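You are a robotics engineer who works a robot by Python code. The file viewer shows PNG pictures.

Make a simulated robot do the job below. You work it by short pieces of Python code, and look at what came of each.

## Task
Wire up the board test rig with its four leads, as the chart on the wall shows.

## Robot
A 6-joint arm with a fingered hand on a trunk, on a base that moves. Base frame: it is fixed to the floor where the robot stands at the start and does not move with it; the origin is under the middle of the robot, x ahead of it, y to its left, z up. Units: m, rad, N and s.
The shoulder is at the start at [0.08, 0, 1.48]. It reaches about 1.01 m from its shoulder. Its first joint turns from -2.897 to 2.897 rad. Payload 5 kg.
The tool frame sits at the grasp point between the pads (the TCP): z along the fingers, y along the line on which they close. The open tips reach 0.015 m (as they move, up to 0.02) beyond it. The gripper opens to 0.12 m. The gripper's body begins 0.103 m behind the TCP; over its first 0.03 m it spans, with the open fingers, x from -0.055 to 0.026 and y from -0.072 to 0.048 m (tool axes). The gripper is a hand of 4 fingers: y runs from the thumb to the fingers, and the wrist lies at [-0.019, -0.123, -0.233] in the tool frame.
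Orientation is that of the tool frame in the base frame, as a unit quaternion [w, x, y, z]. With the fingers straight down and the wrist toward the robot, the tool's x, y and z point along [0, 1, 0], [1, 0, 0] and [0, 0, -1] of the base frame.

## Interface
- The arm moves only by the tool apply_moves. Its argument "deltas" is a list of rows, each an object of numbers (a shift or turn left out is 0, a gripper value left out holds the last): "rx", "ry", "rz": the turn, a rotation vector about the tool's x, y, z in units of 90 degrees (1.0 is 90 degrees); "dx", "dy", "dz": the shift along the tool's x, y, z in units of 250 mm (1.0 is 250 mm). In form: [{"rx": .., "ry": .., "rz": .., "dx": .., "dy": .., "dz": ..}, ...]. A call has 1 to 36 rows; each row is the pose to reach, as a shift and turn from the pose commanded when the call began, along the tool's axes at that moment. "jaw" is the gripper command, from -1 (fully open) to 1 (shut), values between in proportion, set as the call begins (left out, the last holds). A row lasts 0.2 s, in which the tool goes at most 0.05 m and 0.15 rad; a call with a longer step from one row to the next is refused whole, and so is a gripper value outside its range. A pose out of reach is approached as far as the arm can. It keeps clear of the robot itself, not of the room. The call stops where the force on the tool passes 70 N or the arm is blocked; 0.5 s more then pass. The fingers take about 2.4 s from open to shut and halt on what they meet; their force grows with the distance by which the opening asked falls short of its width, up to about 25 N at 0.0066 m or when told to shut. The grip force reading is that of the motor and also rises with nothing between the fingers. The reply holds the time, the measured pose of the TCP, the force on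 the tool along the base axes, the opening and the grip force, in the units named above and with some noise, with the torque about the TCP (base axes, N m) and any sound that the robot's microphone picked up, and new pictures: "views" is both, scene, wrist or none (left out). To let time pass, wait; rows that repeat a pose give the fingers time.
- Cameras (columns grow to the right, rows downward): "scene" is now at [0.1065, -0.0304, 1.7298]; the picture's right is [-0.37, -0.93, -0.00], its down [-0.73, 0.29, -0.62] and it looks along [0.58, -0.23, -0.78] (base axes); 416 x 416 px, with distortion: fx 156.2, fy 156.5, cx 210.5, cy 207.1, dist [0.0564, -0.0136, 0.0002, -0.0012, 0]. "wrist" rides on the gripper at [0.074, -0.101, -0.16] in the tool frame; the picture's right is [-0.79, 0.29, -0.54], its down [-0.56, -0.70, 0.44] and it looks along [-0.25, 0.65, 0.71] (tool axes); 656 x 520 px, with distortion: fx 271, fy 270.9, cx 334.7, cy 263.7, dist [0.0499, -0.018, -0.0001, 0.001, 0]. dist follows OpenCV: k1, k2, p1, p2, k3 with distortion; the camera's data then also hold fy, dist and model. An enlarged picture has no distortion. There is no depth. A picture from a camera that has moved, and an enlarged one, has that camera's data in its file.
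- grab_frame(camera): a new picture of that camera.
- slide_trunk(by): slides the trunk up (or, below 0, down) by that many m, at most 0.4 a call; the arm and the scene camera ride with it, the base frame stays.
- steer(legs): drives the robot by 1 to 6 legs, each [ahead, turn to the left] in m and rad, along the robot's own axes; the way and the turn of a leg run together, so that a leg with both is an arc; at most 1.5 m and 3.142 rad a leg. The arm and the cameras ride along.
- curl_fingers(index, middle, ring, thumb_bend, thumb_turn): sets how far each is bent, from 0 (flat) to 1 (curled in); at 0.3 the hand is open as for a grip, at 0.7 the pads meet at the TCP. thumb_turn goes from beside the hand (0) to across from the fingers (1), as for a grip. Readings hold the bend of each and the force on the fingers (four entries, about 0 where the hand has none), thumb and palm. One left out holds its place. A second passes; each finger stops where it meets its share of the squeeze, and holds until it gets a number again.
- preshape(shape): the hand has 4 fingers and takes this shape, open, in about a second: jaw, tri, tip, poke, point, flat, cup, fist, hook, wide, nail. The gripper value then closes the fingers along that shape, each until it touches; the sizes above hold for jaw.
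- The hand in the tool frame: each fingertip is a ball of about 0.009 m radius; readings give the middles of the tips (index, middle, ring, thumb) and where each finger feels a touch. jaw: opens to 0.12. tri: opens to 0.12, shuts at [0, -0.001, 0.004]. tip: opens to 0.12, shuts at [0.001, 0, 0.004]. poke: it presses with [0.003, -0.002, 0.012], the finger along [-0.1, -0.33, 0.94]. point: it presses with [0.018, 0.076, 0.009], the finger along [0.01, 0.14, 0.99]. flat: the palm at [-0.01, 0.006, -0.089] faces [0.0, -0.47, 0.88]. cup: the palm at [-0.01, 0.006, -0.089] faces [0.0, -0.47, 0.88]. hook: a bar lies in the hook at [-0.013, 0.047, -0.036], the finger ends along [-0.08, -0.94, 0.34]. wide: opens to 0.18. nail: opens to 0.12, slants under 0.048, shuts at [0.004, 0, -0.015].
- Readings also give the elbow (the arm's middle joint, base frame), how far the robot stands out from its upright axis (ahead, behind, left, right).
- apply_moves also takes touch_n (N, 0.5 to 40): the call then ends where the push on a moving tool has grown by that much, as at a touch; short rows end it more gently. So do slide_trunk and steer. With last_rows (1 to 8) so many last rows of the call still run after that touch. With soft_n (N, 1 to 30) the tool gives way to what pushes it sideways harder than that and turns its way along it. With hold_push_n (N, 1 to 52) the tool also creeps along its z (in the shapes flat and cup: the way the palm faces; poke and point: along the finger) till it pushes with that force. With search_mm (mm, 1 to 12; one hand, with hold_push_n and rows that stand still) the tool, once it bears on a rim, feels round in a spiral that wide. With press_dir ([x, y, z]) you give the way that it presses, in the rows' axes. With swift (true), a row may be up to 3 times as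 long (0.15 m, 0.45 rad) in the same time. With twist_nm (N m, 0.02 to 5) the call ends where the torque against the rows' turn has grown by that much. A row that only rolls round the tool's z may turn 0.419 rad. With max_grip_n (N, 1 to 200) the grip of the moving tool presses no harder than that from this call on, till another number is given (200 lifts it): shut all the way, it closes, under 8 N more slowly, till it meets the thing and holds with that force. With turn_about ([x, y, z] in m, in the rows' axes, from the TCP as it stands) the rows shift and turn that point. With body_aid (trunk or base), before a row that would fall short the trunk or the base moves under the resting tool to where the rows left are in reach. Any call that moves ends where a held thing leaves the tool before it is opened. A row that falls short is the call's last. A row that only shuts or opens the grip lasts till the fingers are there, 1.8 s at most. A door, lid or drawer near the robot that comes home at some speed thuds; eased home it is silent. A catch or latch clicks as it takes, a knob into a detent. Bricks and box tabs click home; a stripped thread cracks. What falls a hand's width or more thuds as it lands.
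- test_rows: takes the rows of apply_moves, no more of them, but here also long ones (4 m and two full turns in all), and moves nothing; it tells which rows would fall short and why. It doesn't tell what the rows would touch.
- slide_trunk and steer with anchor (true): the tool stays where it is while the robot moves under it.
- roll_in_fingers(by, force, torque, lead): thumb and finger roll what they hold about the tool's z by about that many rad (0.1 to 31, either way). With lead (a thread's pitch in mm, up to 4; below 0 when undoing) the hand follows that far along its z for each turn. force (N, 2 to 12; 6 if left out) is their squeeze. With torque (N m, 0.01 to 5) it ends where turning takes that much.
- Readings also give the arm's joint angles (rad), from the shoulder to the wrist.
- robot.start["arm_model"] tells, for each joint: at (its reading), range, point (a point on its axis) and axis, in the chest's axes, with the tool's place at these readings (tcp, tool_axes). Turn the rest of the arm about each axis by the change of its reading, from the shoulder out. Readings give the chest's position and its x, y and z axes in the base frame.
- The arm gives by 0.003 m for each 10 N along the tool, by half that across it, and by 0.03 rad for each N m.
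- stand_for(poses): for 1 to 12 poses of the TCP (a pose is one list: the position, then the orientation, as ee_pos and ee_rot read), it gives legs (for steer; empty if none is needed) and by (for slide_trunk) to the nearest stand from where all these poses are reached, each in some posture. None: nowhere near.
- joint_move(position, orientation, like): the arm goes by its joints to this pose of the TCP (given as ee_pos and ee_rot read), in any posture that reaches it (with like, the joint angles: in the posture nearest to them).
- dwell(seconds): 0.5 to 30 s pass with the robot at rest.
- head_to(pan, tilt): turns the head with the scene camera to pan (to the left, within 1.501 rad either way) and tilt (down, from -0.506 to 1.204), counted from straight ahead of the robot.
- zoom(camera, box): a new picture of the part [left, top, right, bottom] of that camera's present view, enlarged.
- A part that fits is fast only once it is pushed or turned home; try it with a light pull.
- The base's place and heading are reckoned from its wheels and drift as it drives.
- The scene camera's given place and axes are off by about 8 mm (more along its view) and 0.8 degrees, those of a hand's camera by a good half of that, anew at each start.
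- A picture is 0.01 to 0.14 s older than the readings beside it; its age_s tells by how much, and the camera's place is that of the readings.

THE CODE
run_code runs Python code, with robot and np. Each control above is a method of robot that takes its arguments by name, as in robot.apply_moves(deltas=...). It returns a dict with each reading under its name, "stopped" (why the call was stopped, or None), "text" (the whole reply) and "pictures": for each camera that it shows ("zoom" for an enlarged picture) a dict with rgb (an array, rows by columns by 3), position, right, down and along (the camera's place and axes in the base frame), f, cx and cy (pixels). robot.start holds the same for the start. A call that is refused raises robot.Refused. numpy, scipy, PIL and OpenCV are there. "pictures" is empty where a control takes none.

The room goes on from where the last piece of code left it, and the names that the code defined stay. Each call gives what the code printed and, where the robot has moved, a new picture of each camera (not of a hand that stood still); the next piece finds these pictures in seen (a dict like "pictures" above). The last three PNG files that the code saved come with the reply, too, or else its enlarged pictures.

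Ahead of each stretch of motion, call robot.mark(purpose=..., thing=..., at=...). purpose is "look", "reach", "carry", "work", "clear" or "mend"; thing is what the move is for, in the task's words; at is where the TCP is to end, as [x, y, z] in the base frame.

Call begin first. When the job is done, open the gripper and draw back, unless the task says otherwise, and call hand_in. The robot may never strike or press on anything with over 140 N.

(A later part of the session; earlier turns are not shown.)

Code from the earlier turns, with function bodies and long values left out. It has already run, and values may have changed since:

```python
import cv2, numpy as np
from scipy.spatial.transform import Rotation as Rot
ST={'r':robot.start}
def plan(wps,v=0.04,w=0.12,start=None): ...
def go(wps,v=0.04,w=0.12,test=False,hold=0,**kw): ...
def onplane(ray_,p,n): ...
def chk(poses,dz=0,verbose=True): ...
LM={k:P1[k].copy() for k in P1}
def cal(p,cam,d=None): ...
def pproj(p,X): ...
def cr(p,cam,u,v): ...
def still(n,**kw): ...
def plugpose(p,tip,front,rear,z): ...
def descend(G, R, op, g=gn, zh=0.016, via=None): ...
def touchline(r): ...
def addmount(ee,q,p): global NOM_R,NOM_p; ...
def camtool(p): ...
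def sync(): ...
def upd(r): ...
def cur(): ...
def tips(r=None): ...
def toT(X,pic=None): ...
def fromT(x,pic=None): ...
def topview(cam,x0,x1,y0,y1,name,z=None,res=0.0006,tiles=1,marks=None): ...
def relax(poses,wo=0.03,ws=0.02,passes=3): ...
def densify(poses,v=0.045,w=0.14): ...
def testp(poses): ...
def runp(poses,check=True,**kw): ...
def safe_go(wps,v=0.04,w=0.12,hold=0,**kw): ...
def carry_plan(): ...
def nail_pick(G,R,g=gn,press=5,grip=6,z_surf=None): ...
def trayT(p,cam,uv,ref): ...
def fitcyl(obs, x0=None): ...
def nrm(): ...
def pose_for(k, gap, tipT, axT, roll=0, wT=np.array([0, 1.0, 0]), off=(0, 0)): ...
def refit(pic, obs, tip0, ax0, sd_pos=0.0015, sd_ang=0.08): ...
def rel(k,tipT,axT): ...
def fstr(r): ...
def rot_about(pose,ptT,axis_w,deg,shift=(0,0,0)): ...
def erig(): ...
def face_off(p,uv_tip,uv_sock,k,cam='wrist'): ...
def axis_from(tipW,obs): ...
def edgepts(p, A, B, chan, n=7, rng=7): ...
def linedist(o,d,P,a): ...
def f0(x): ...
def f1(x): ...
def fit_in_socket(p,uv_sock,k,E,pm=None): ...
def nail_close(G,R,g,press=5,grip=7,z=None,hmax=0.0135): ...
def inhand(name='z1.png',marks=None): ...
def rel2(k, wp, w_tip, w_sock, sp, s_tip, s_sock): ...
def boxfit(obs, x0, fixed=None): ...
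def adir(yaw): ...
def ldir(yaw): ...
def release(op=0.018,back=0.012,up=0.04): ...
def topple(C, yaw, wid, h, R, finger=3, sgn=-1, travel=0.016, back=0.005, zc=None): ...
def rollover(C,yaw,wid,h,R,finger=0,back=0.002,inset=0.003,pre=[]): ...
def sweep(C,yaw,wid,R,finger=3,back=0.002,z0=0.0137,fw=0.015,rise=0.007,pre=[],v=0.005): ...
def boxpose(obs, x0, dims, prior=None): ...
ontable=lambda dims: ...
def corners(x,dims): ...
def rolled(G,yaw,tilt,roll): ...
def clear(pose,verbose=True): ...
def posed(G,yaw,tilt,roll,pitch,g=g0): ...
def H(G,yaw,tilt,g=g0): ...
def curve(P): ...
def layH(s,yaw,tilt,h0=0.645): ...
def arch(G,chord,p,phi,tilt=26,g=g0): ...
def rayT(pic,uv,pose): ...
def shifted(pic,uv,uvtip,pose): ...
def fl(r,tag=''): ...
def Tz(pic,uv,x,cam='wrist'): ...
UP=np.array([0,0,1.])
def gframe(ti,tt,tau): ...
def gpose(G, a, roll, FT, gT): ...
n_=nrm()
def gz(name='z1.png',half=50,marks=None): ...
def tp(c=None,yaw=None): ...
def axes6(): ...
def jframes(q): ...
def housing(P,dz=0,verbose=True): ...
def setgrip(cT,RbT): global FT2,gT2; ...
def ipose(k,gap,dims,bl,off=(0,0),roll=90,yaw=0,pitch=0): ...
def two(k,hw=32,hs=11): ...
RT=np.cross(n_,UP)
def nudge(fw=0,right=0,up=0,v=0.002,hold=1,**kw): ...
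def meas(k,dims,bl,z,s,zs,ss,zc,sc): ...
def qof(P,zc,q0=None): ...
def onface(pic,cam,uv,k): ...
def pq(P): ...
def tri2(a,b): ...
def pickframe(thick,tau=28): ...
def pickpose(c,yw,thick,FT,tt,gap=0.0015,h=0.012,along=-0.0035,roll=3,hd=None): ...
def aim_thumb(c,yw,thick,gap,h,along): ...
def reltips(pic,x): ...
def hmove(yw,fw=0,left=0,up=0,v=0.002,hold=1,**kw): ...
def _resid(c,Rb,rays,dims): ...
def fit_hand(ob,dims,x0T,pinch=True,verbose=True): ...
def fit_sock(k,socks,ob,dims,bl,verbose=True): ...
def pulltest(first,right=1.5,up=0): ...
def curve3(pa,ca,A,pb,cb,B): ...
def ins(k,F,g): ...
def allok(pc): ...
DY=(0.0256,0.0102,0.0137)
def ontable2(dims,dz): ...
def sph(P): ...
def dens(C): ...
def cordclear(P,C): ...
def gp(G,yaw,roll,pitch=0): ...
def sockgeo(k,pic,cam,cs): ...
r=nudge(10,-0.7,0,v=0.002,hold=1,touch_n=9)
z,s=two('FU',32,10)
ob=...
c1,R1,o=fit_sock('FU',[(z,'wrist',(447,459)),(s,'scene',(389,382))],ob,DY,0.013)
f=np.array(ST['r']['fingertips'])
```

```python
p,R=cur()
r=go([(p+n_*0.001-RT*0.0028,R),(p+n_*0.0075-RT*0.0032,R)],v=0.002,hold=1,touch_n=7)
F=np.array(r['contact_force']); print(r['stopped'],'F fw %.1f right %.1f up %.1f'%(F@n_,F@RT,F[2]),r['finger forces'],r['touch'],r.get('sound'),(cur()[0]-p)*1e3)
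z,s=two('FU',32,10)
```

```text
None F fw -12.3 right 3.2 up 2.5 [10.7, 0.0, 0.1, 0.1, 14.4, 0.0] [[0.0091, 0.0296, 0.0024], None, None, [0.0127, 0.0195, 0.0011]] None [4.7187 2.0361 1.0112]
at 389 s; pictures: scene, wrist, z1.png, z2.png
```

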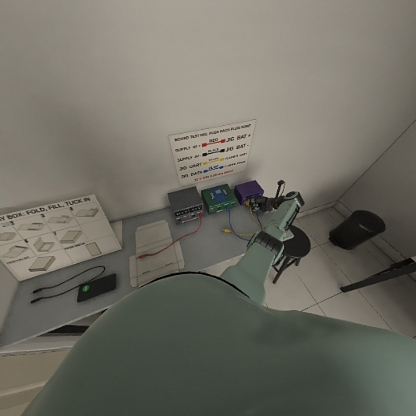

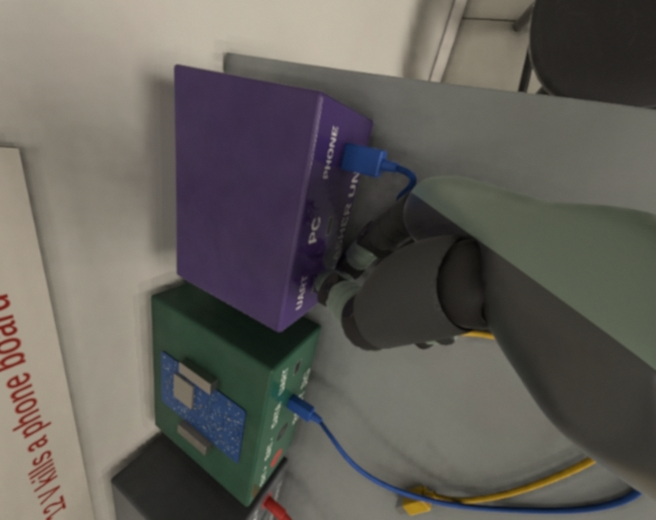

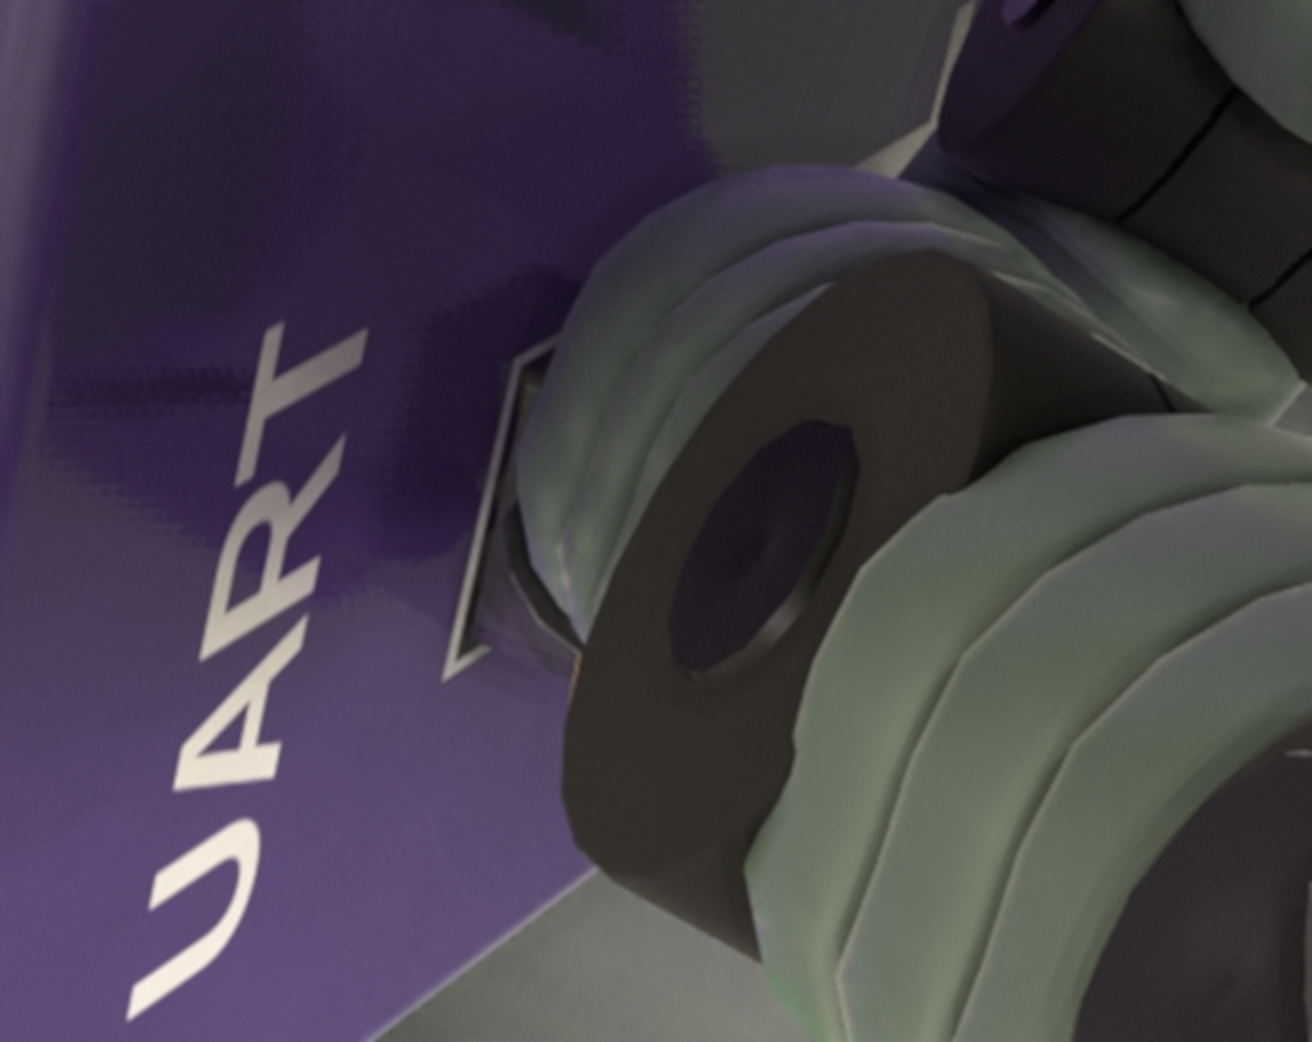

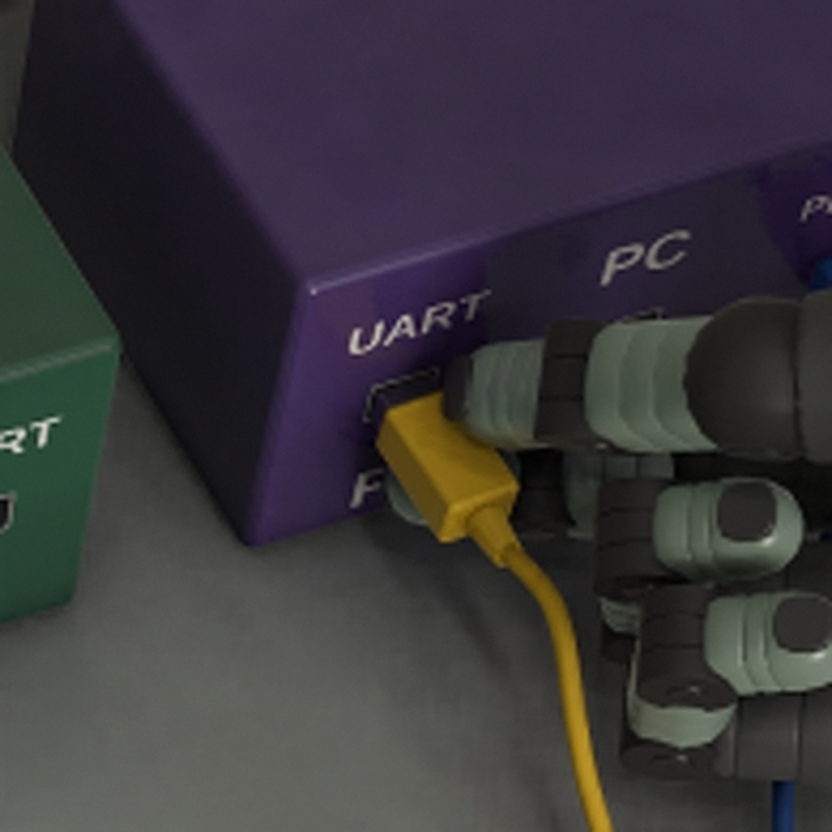

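```python
p,R=cur()
robot.mark(purpose='reach',thing='rear shoulder of the yellow plug in FLASHER UART',at=[float(v) for v in p-n_*0.021])
r=nudge(-4.0,1.0,-0.5,v=0.003,hold=0)
fl(robot.curl_fingers(index=0.485,thumb_bend=0.815),'loose'); print(ST['r']['contact_force'],ST['r']['touch'])
z,s=two('FU',32,10)
```

```text
None F fw -6.1 right 2.0 up 1.9 moved [ 1.1 -0.1 -0.3] [9.5, 0.1, 0.1, 0.1, 13.1, 0.1] [[6.7, 35.1, 7.2], [17.8, 16.0, -8.9]] None
loose fingers [0.53, 0.93, 0.95, 0.79, 0.96] 0.0132 [[8.4, 33.6, 5.8], [-12.3, -4.1, -56.1], [-33.0, -8.3, -65.5], [17.3, 8.8, -4.0]] [2.4, 0.0, 0.0, 0.0, 1.9, 0.0] 1.7
[-1.2, 0.8, 1.0] [[0.0105, 0.0267, 0.0043], None, None, [0.0128, 0.0164, -0.0022]]
at 391 s; pictures: scene, wrist, z1.png, z2.png
```

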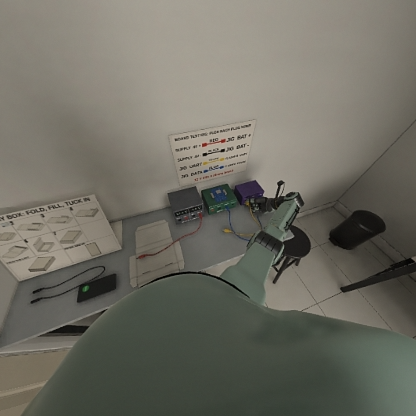

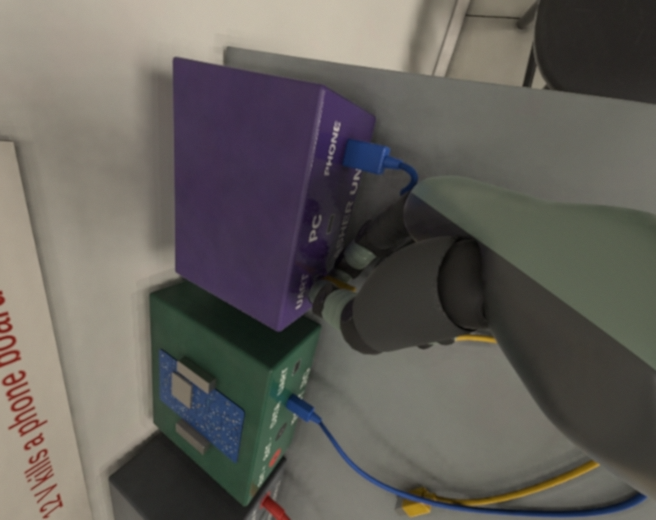

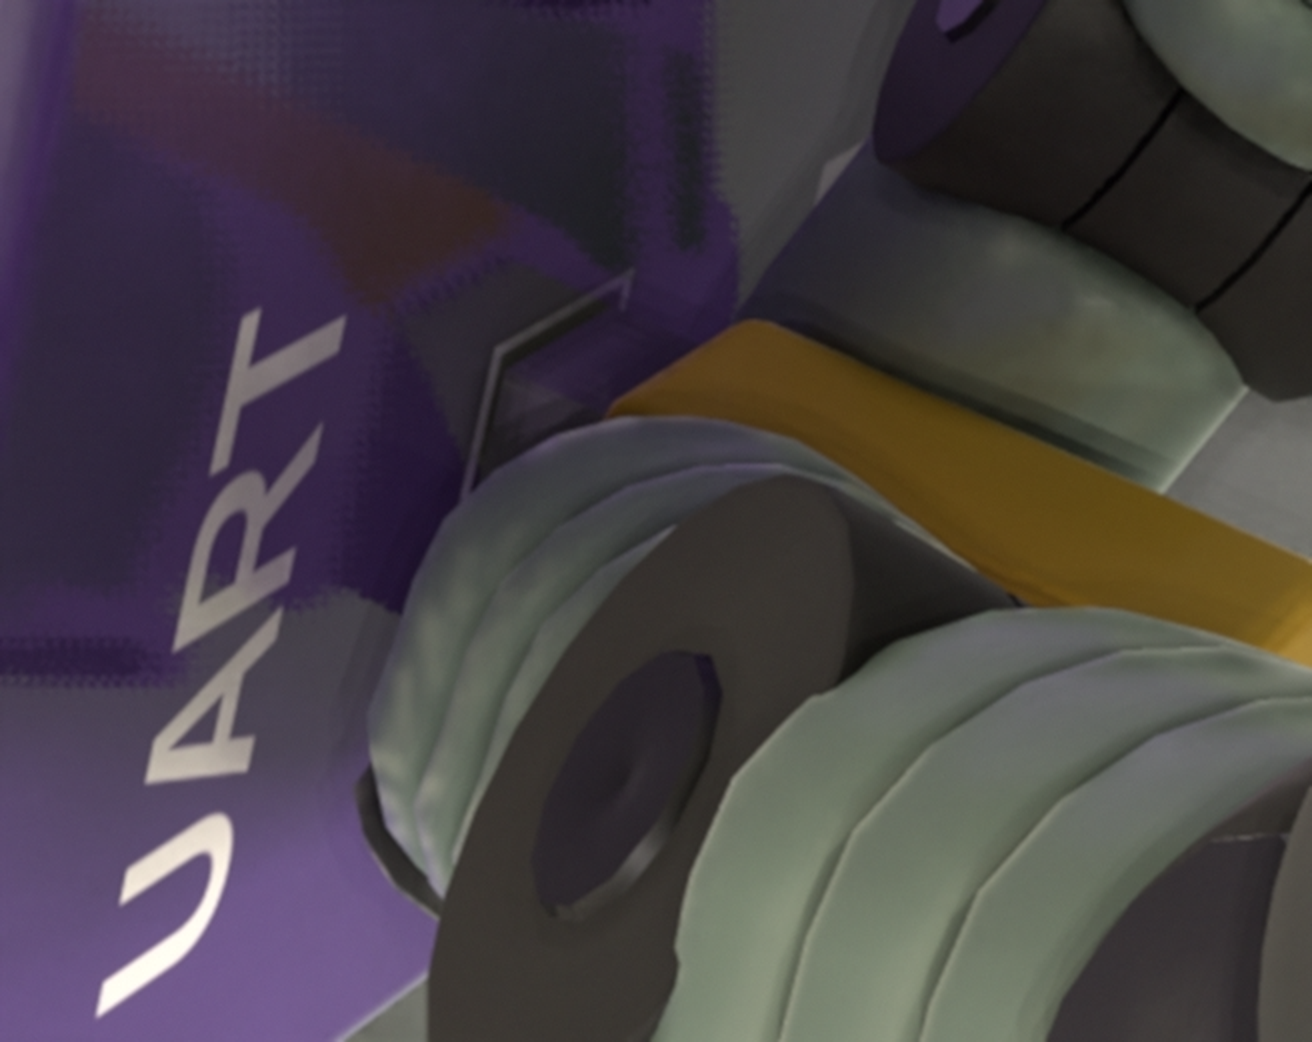

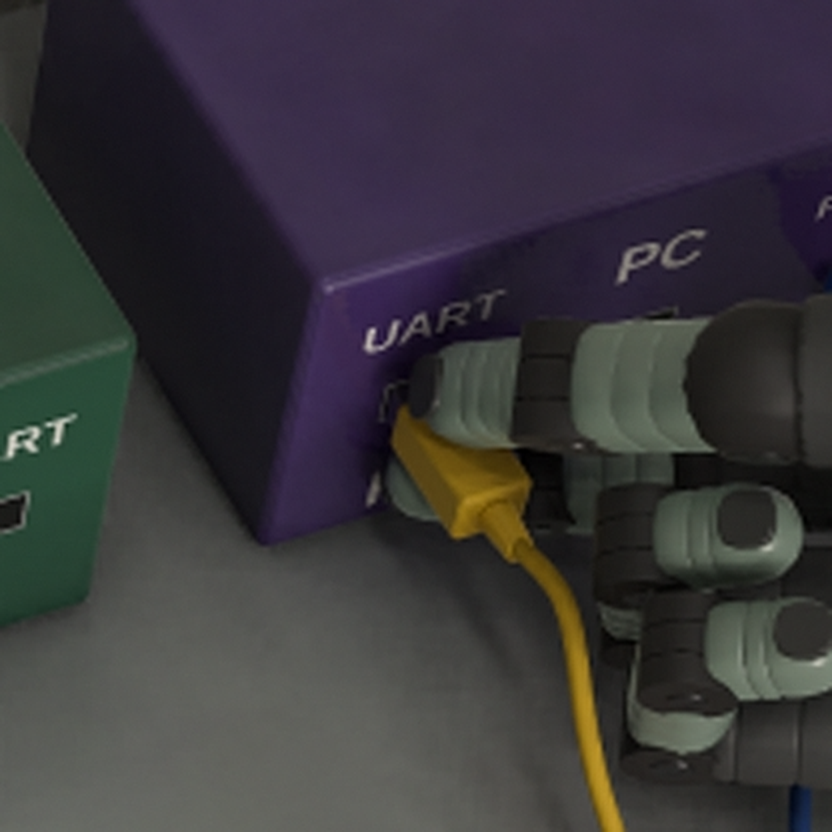

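```python
fl(robot.curl_fingers(index=0.48),'loose'); print(ST['r']['contact_force'],ST['r']['touch'])
z,s=two('FU',36,10)
```

```text
loose fingers [0.49, 0.93, 0.95, 0.81, 0.96] 0.0162 [[7.8, 37.9, 6.8], [-12.3, -4.1, -56.1], [-33.0, -8.3, -65.5], [17.2, 11.0, -6.6]] [2.6, 0.0, 0.0, 0.0, 0.8, 0.0] 2.2
[-3.4, -0.2, 0.7] [[0.0132, 0.0409, 0.0173], None, None, [0.0138, 0.0188, -0.003]]
at 393 s; pictures: scene, wrist, z1.png, z2.png
```

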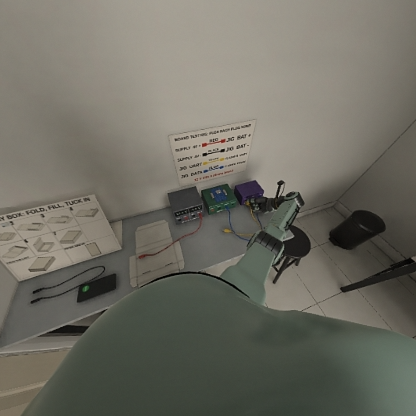

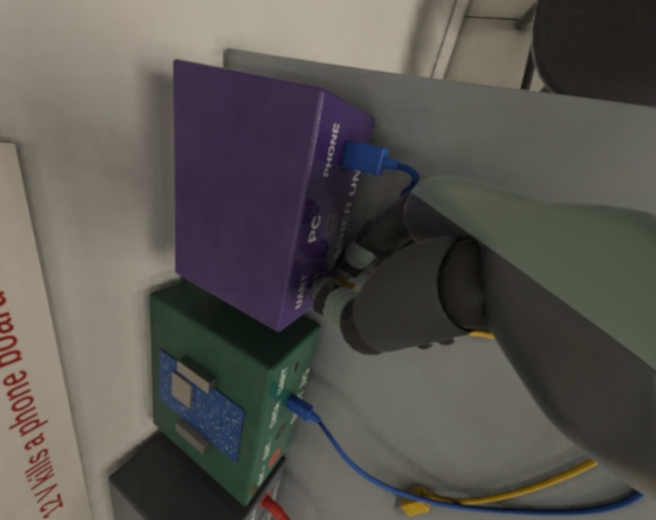

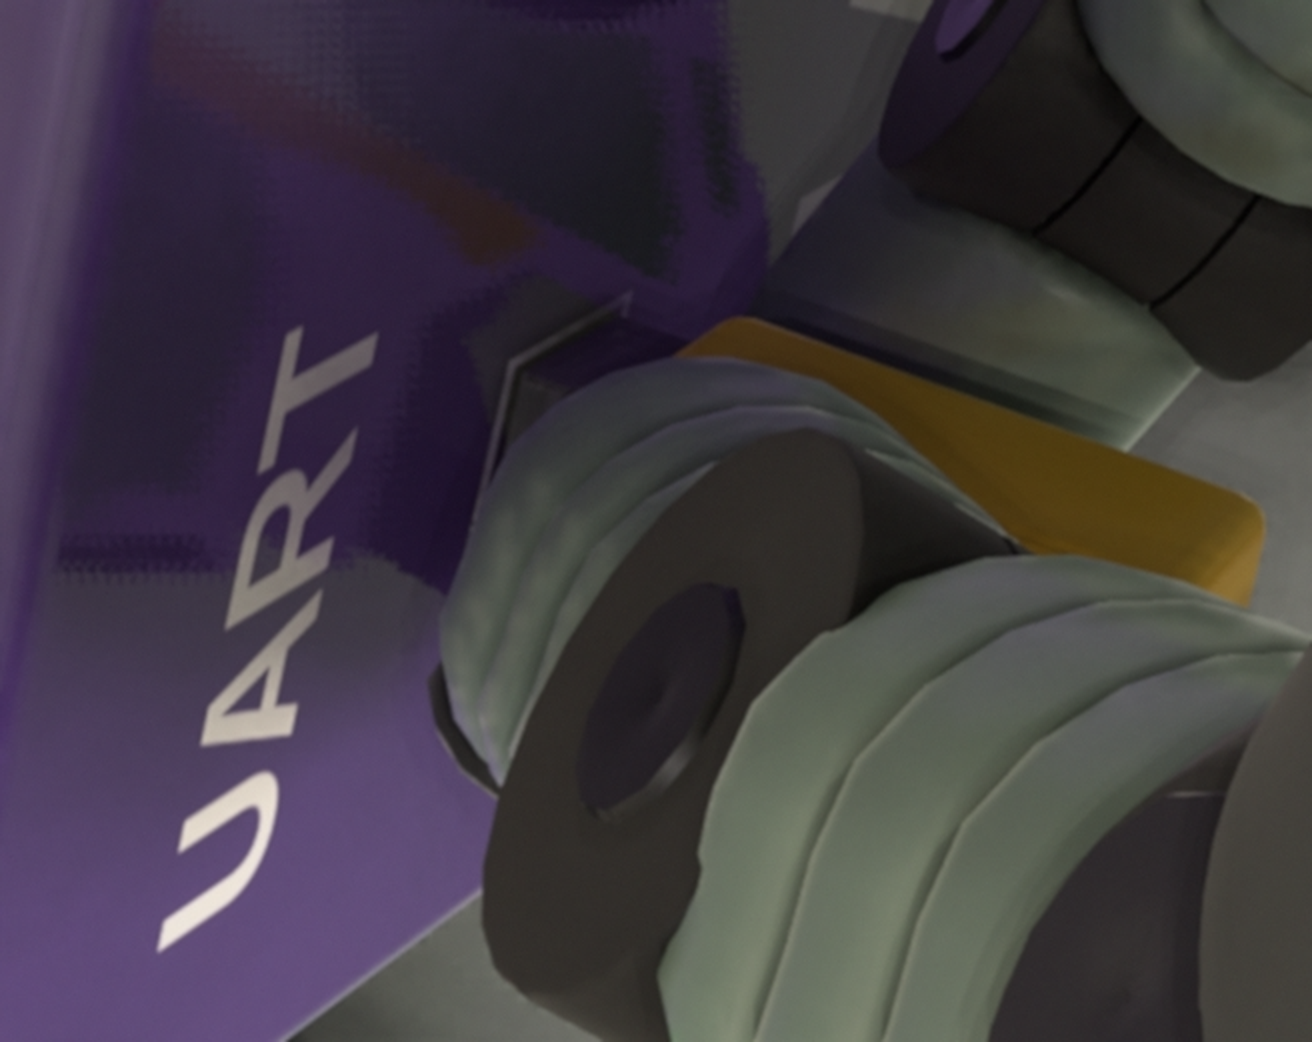

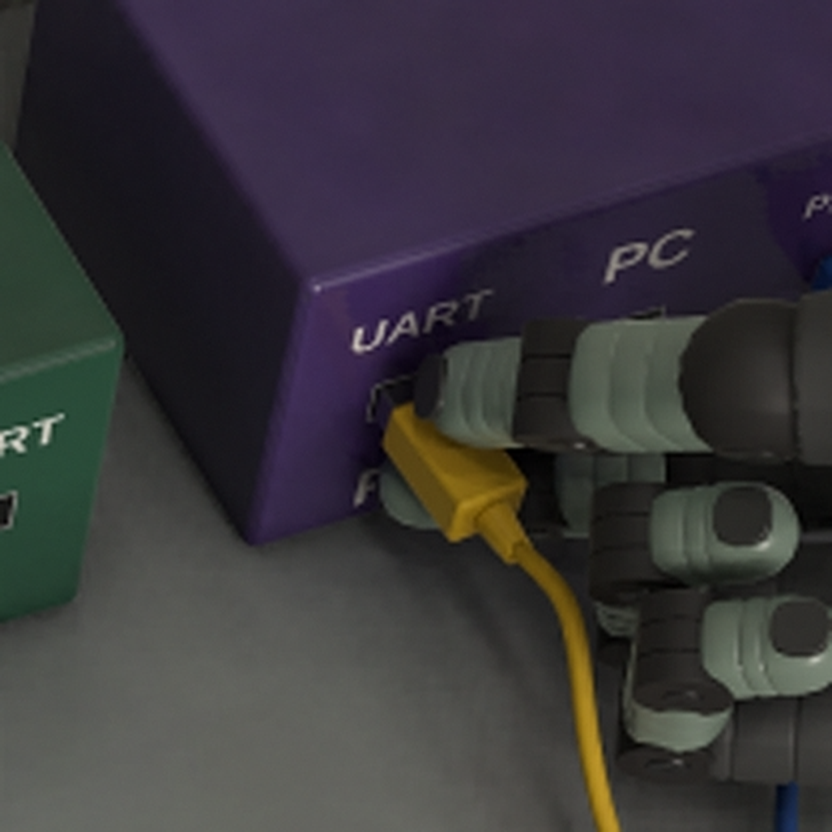

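```python
def sock_uv(k,pic,cam,uv,off):
    # pixel (2x zoom) of the socket centre, given the pixel of a point at 'off' (right,up) from it
    X=onplane(cr(pic,cam,*uv),LM[k],n_)-RT*off[0]-UP*off[1]
    return tuple(pproj(cal(pic,cam),X[None])[0]*2+.5)
uvw=sock_uv('FU',z,'wrist',(510,360),(0.0069,0.0052)); print(uvw)
ob=[(z,'wrist',(742,315),(1,-1,1)),(z,'wrist',(1264,503),(-1,-1,1)),
    (s,'scene',(392,410),(1,1,-1)),(s,'scene',(383,447),(1,-1,-1)),(s,'scene',(460,503),(-1,1,-1)),(s,'scene',(449,543),(-1,-1,-1)),(s,'scene',(527,478),(-1,1,1))]
c1,R1,o=fit_sock('FU',[(z,'wrist',uvw),(s,'scene',(402,396))],ob,DY,0.013)
f=np.array(ST['r']['fingertips']); print('index',((f[0]-c1)@R1*1e3).round(1),'thumb',((f[3]-c1)@R1*1e3).round(1),[((np.array(q)-c1)@R1*1e3).round(1) for q in ST['r']['touch'] if q])
```

```text
(np.float64(540.9025047291203), np.float64(466.95099031293825))
wrist shift [-2.4  1.2 -0.6] scene shift [-1.6 -0.4 -0.9] 
 {'gap': -8.4, 'right': -0.5, 'up': -2.1, 'yaw': 4.9, 'pitch': -1.8, 'roll': 1.9} rms 0.17
 res [0.33, 0.29, 0.29, 0.34, 0.32, 0.44, 0.28]
index [  9.6 -14.3   4.2] thumb [ 2.4 16.3  5.6] [array([ 20.8, -17. ,   0.3]), array([3.8, 7.2, 5.1])]
at 393 s; pictures: none, as the robot has not moved
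```

```python
p,R=cur(); T=tips(); M=(T[0]+T[3])/2
def about(M,rv,sh,pose=None):
    p,R=cur() if pose is None else pose; Q=Rot.from_rotvec(rv).as_matrix(); return (M+Q@(p-M)+sh,Q@R)
print(Rot.from_rotvec(RT*np.radians(-5)).apply(n_))
P1=about(M,RT*np.radians(-0.5),-n_*0.006+UP*0.0007)
P2=about(M,RT*np.radians(-5),-n_*0.0215-RT*0.002+UP*0.0005)
clear(P2); pc=plan([P1,P2],v=0.006,w=0.04); chk(pc+[(P2[0]+n_*0.018,P2[1])])
r=runp(pc+[pc[-1]]); fl(r,'back'); print(r['contact_force'],r['touch'])
z,s=two('FU',40,10)
```

```text
[ 0.9941 -0.0647 -0.0872]
table iPIP 8  box iTip 23 n 6 worst 0.0 min [ 1.02  0.77  0.7   0.69 -1.62  0.84] max [ 1.05  0.81  0.8   0.76 -1.54  0.92] end [ 1.02  0.81  0.72  0.69 -1.58  0.91]
back fingers [0.48, 0.93, 0.95, 0.81, 0.99] 0.0162 [[7.9, 41.8, 5.0], [-12.3, -4.1, -56.1], [-33.0, -8.3, -65.5], [11.1, 12.6, -7.1]] [0.1, 0.0, 0.0, 0.0, 0.7, 0.1] 0.8
[0.4, 0.4, 1.7] [None, None, None, [0.0117, 0.0208, -0.0034]]
at 394 s; pictures: scene, wrist, z1.png, z2.png
```

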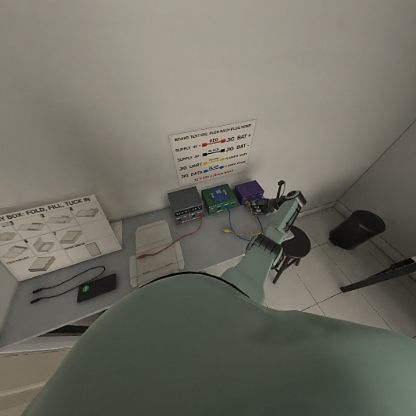

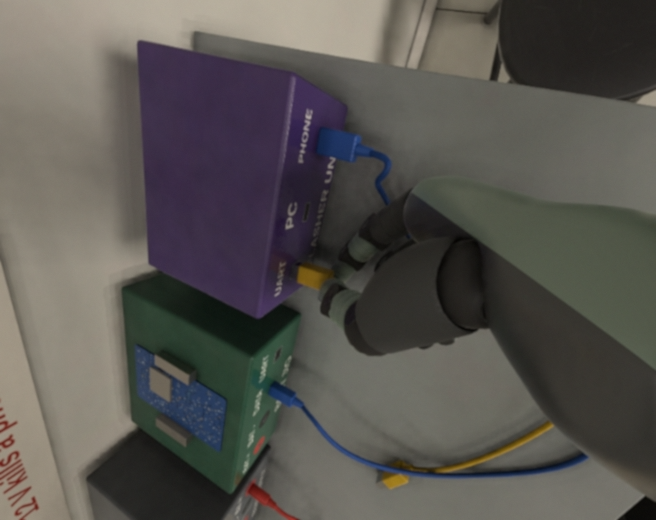

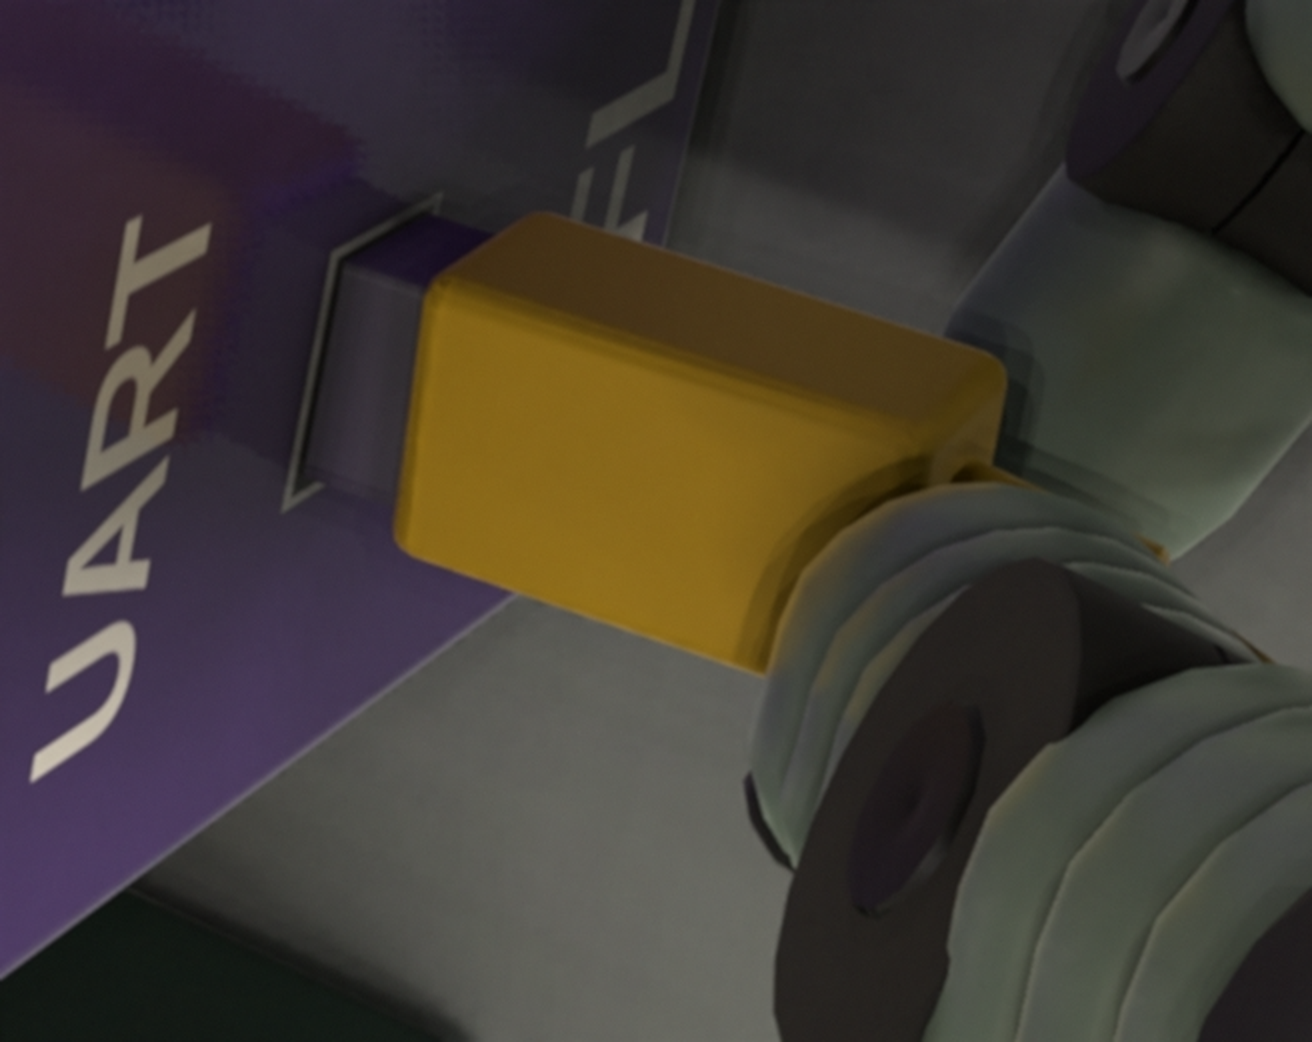

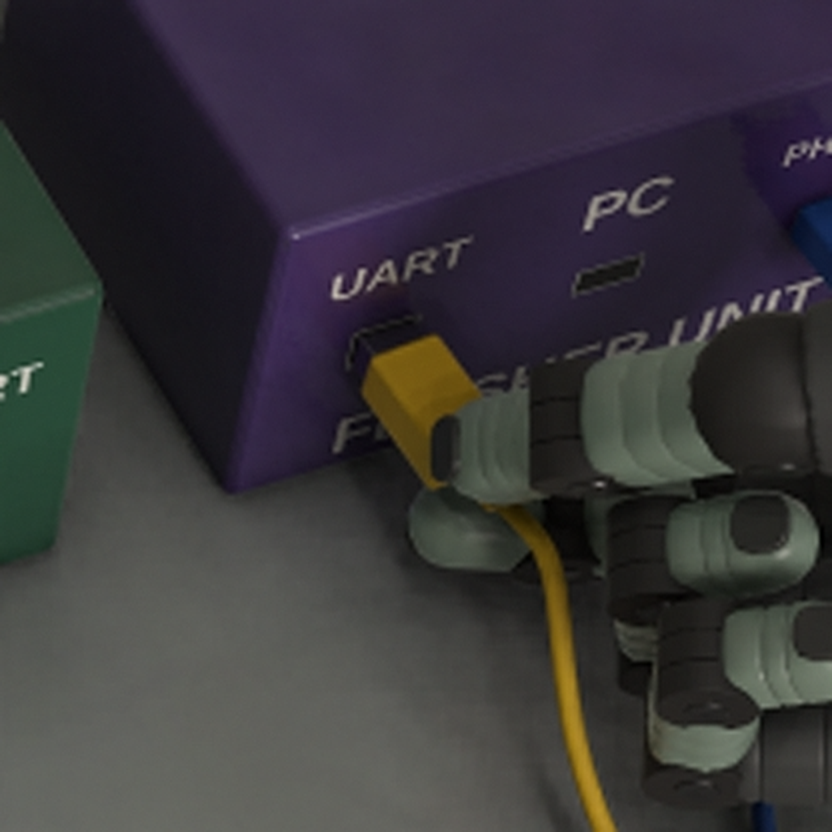

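```python
ob=[(z,'wrist',(541,209),(1,-1,1)),(z,'wrist',(1007,362),(-1,-1,1)),(z,'wrist',(431,284),(1,1,1)),(z,'wrist',(392,547),(1,1,-1)),(z,'wrist',(765,676),(0,1,-1)),(z,'wrist',(925,436),(-1,1,1)),
    (s,'scene',(371,358),(1,1,-1)),(s,'scene',(361,394),(1,-1,-1)),(s,'scene',(429,490),(-1,-1,-1)),(s,'scene',(438,334),(1,1,1))]
setgrip(c1-cur()[1].T@(-n_*0.0215),R1)
c1,R1,o=fit_sock('FU',[(z,'wrist',(363,352)),(s,'scene',(383,341))],ob,DY,0.013)
f=np.array(ST['r']['fingertips']); print('index',((f[0]-c1)@R1*1e3).round(1),'thumb',((f[3]-c1)@R1*1e3).round(1),[((np.array(q)-c1)@R1*1e3).round(1) for q in ST['r']['touch'] if q])
for nm,q in (('index closed',[0.0077,0.033,0.006]),('thumb tight',[0.017,0.019,-0.010]),('thumb nail tight',[0.011,0.022,0.0])): print(nm,((np.array(q)-c1)@R1*1e3).round(1))
```

```text
wrist shift [-0.8  0.5 -0.2] scene shift [-1.6  0.2 -1.2] 
 {'gap': -7.8, 'right': -0.6, 'up': -0.7, 'yaw': 4.5, 'pitch': 1.0, 'roll': -0.1} rms 0.20
 res [0.59, 0.37, 0.19, 0.47, 0.43, 0.26, 0.05, 0.18, 0.42, 0.41]
index [-12.9 -17.7   2. ] thumb [-20.8  13.   -0. ] [array([-17.2,   4.8,   1.1])]
index closed [-13.5 -10.2  -2.7]
thumb tight [-16.9  10.2   7.8]
thumb nail tight [-15.6   2.5  -1.3]
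at 394 s; pictures: none, as the robot has not moved
```

```python
r=nudge(-3.0,0.5,0,v=0.003,hold=0,max_grip_n=24)
fl(robot.curl_fingers(index=0.62,thumb_bend=0.845),'neck'); print(ST['r']['contact_force'],ST['r']['touch'])
z,s=two('FU',40,10)
```

```text
None F fw -0.6 right -1.0 up -0.5 moved [-3.5 -0.5  0.1] [0.0, 0.0, 0.0, 0.0, 0.0, 0.1] [[7.9, 41.8, 5.0], [10.6, 11.3, -6.4]] None
neck fingers [0.51, 0.93, 0.95, 0.79, 0.99] 0.0075 [[8.0, 35.6, 6.5], [-12.3, -4.1, -56.1], [-33.0, -8.3, -65.5], [11.6, 17.7, -7.2]] [6.0, 0.0, 0.1, 0.1, 4.7, 0.0] 5.5
[-0.9, 0.8, 1.6] [[0.0148, 0.033, 0.0045], None, None, [0.0104, 0.0245, -0.0043]]
at 396 s; pictures: scene, wrist, z1.png, z2.png
```

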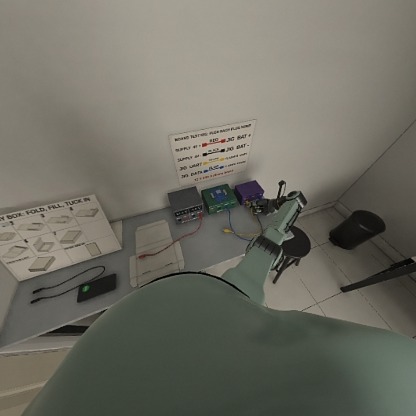

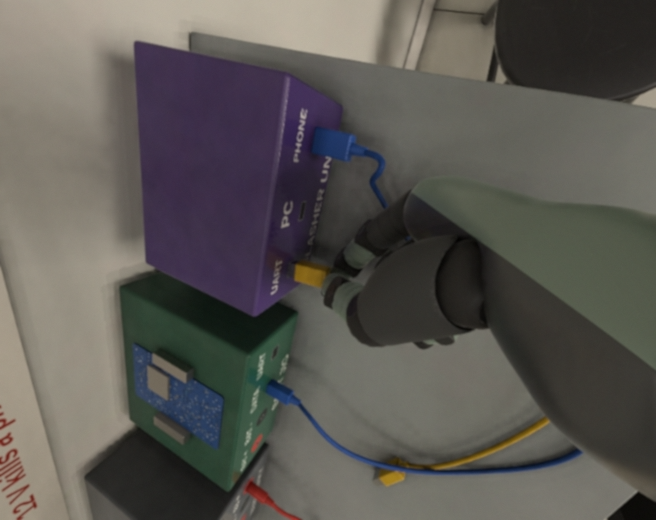

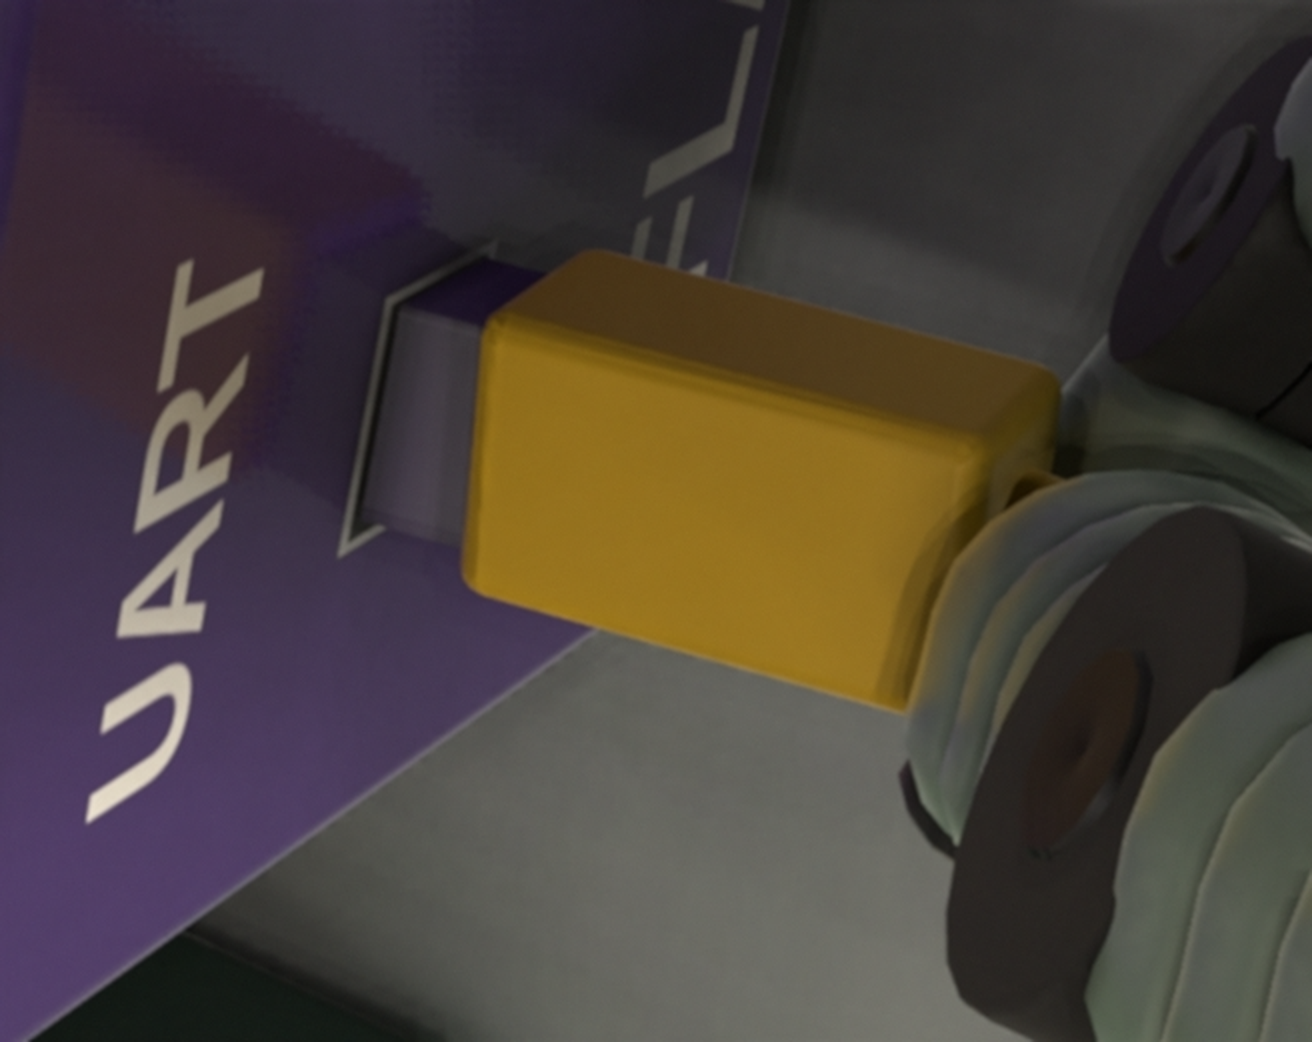

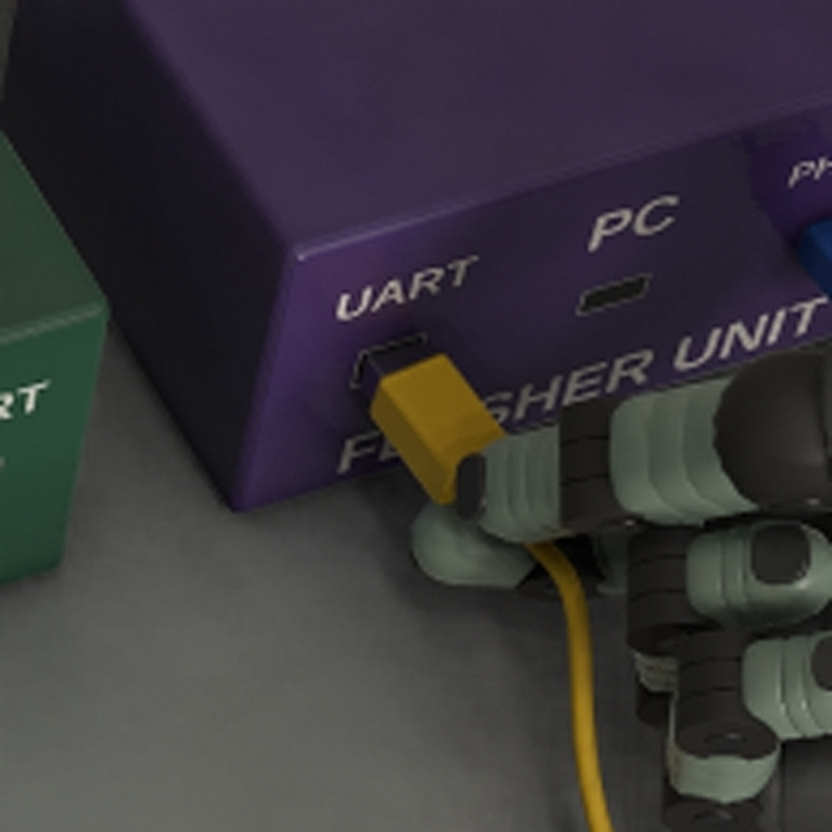

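```python
p,R=cur()
robot.mark(purpose='work',thing='push yellow plug home in FLASHER UART',at=[float(v) for v in p+n_*0.009-RT*0.004])
r=go([(p+n_*0.001-RT*0.004,R),(p+n_*0.010-RT*0.0045,R)],v=0.0025,hold=1,touch_n=14)
F=np.array(r['contact_force']); print(r['stopped'],'F fw %.1f right %.1f up %.1f'%(F@n_,F@RT,F[2]),r['finger forces'],r['touch'],r.get('sound'),(cur()[0]-p)*1e3,r['fingertips'])
z,s=two('FU',40,10)
```

```text
STOPPED stopped in row 8: the force on the tool changed by as much as was asked; the commanded pose now lies on the row's line, as far along as the tool got
stopped in row 8: the force on the tool changed by as much as was asked; the commanded pose now lies on the row's line, as far along as the tool got F fw -7.3 right -1.9 up 3.1 [4.1, 0.0, 0.0, 0.0, 10.4, 0.0] [[0.0138, 0.0312, 0.0048], None, None, [0.0166, 0.0213, -0.0032]] None [2.2723 3.2704 0.0471] [[0.0092, 0.0336, 0.0069], [-0.0123, -0.0041, -0.0561], [-0.033, -0.0083, -0.0655], [0.015, 0.0168, -0.0067]]
at 399 s; pictures: scene, wrist, z1.png, z2.png
```

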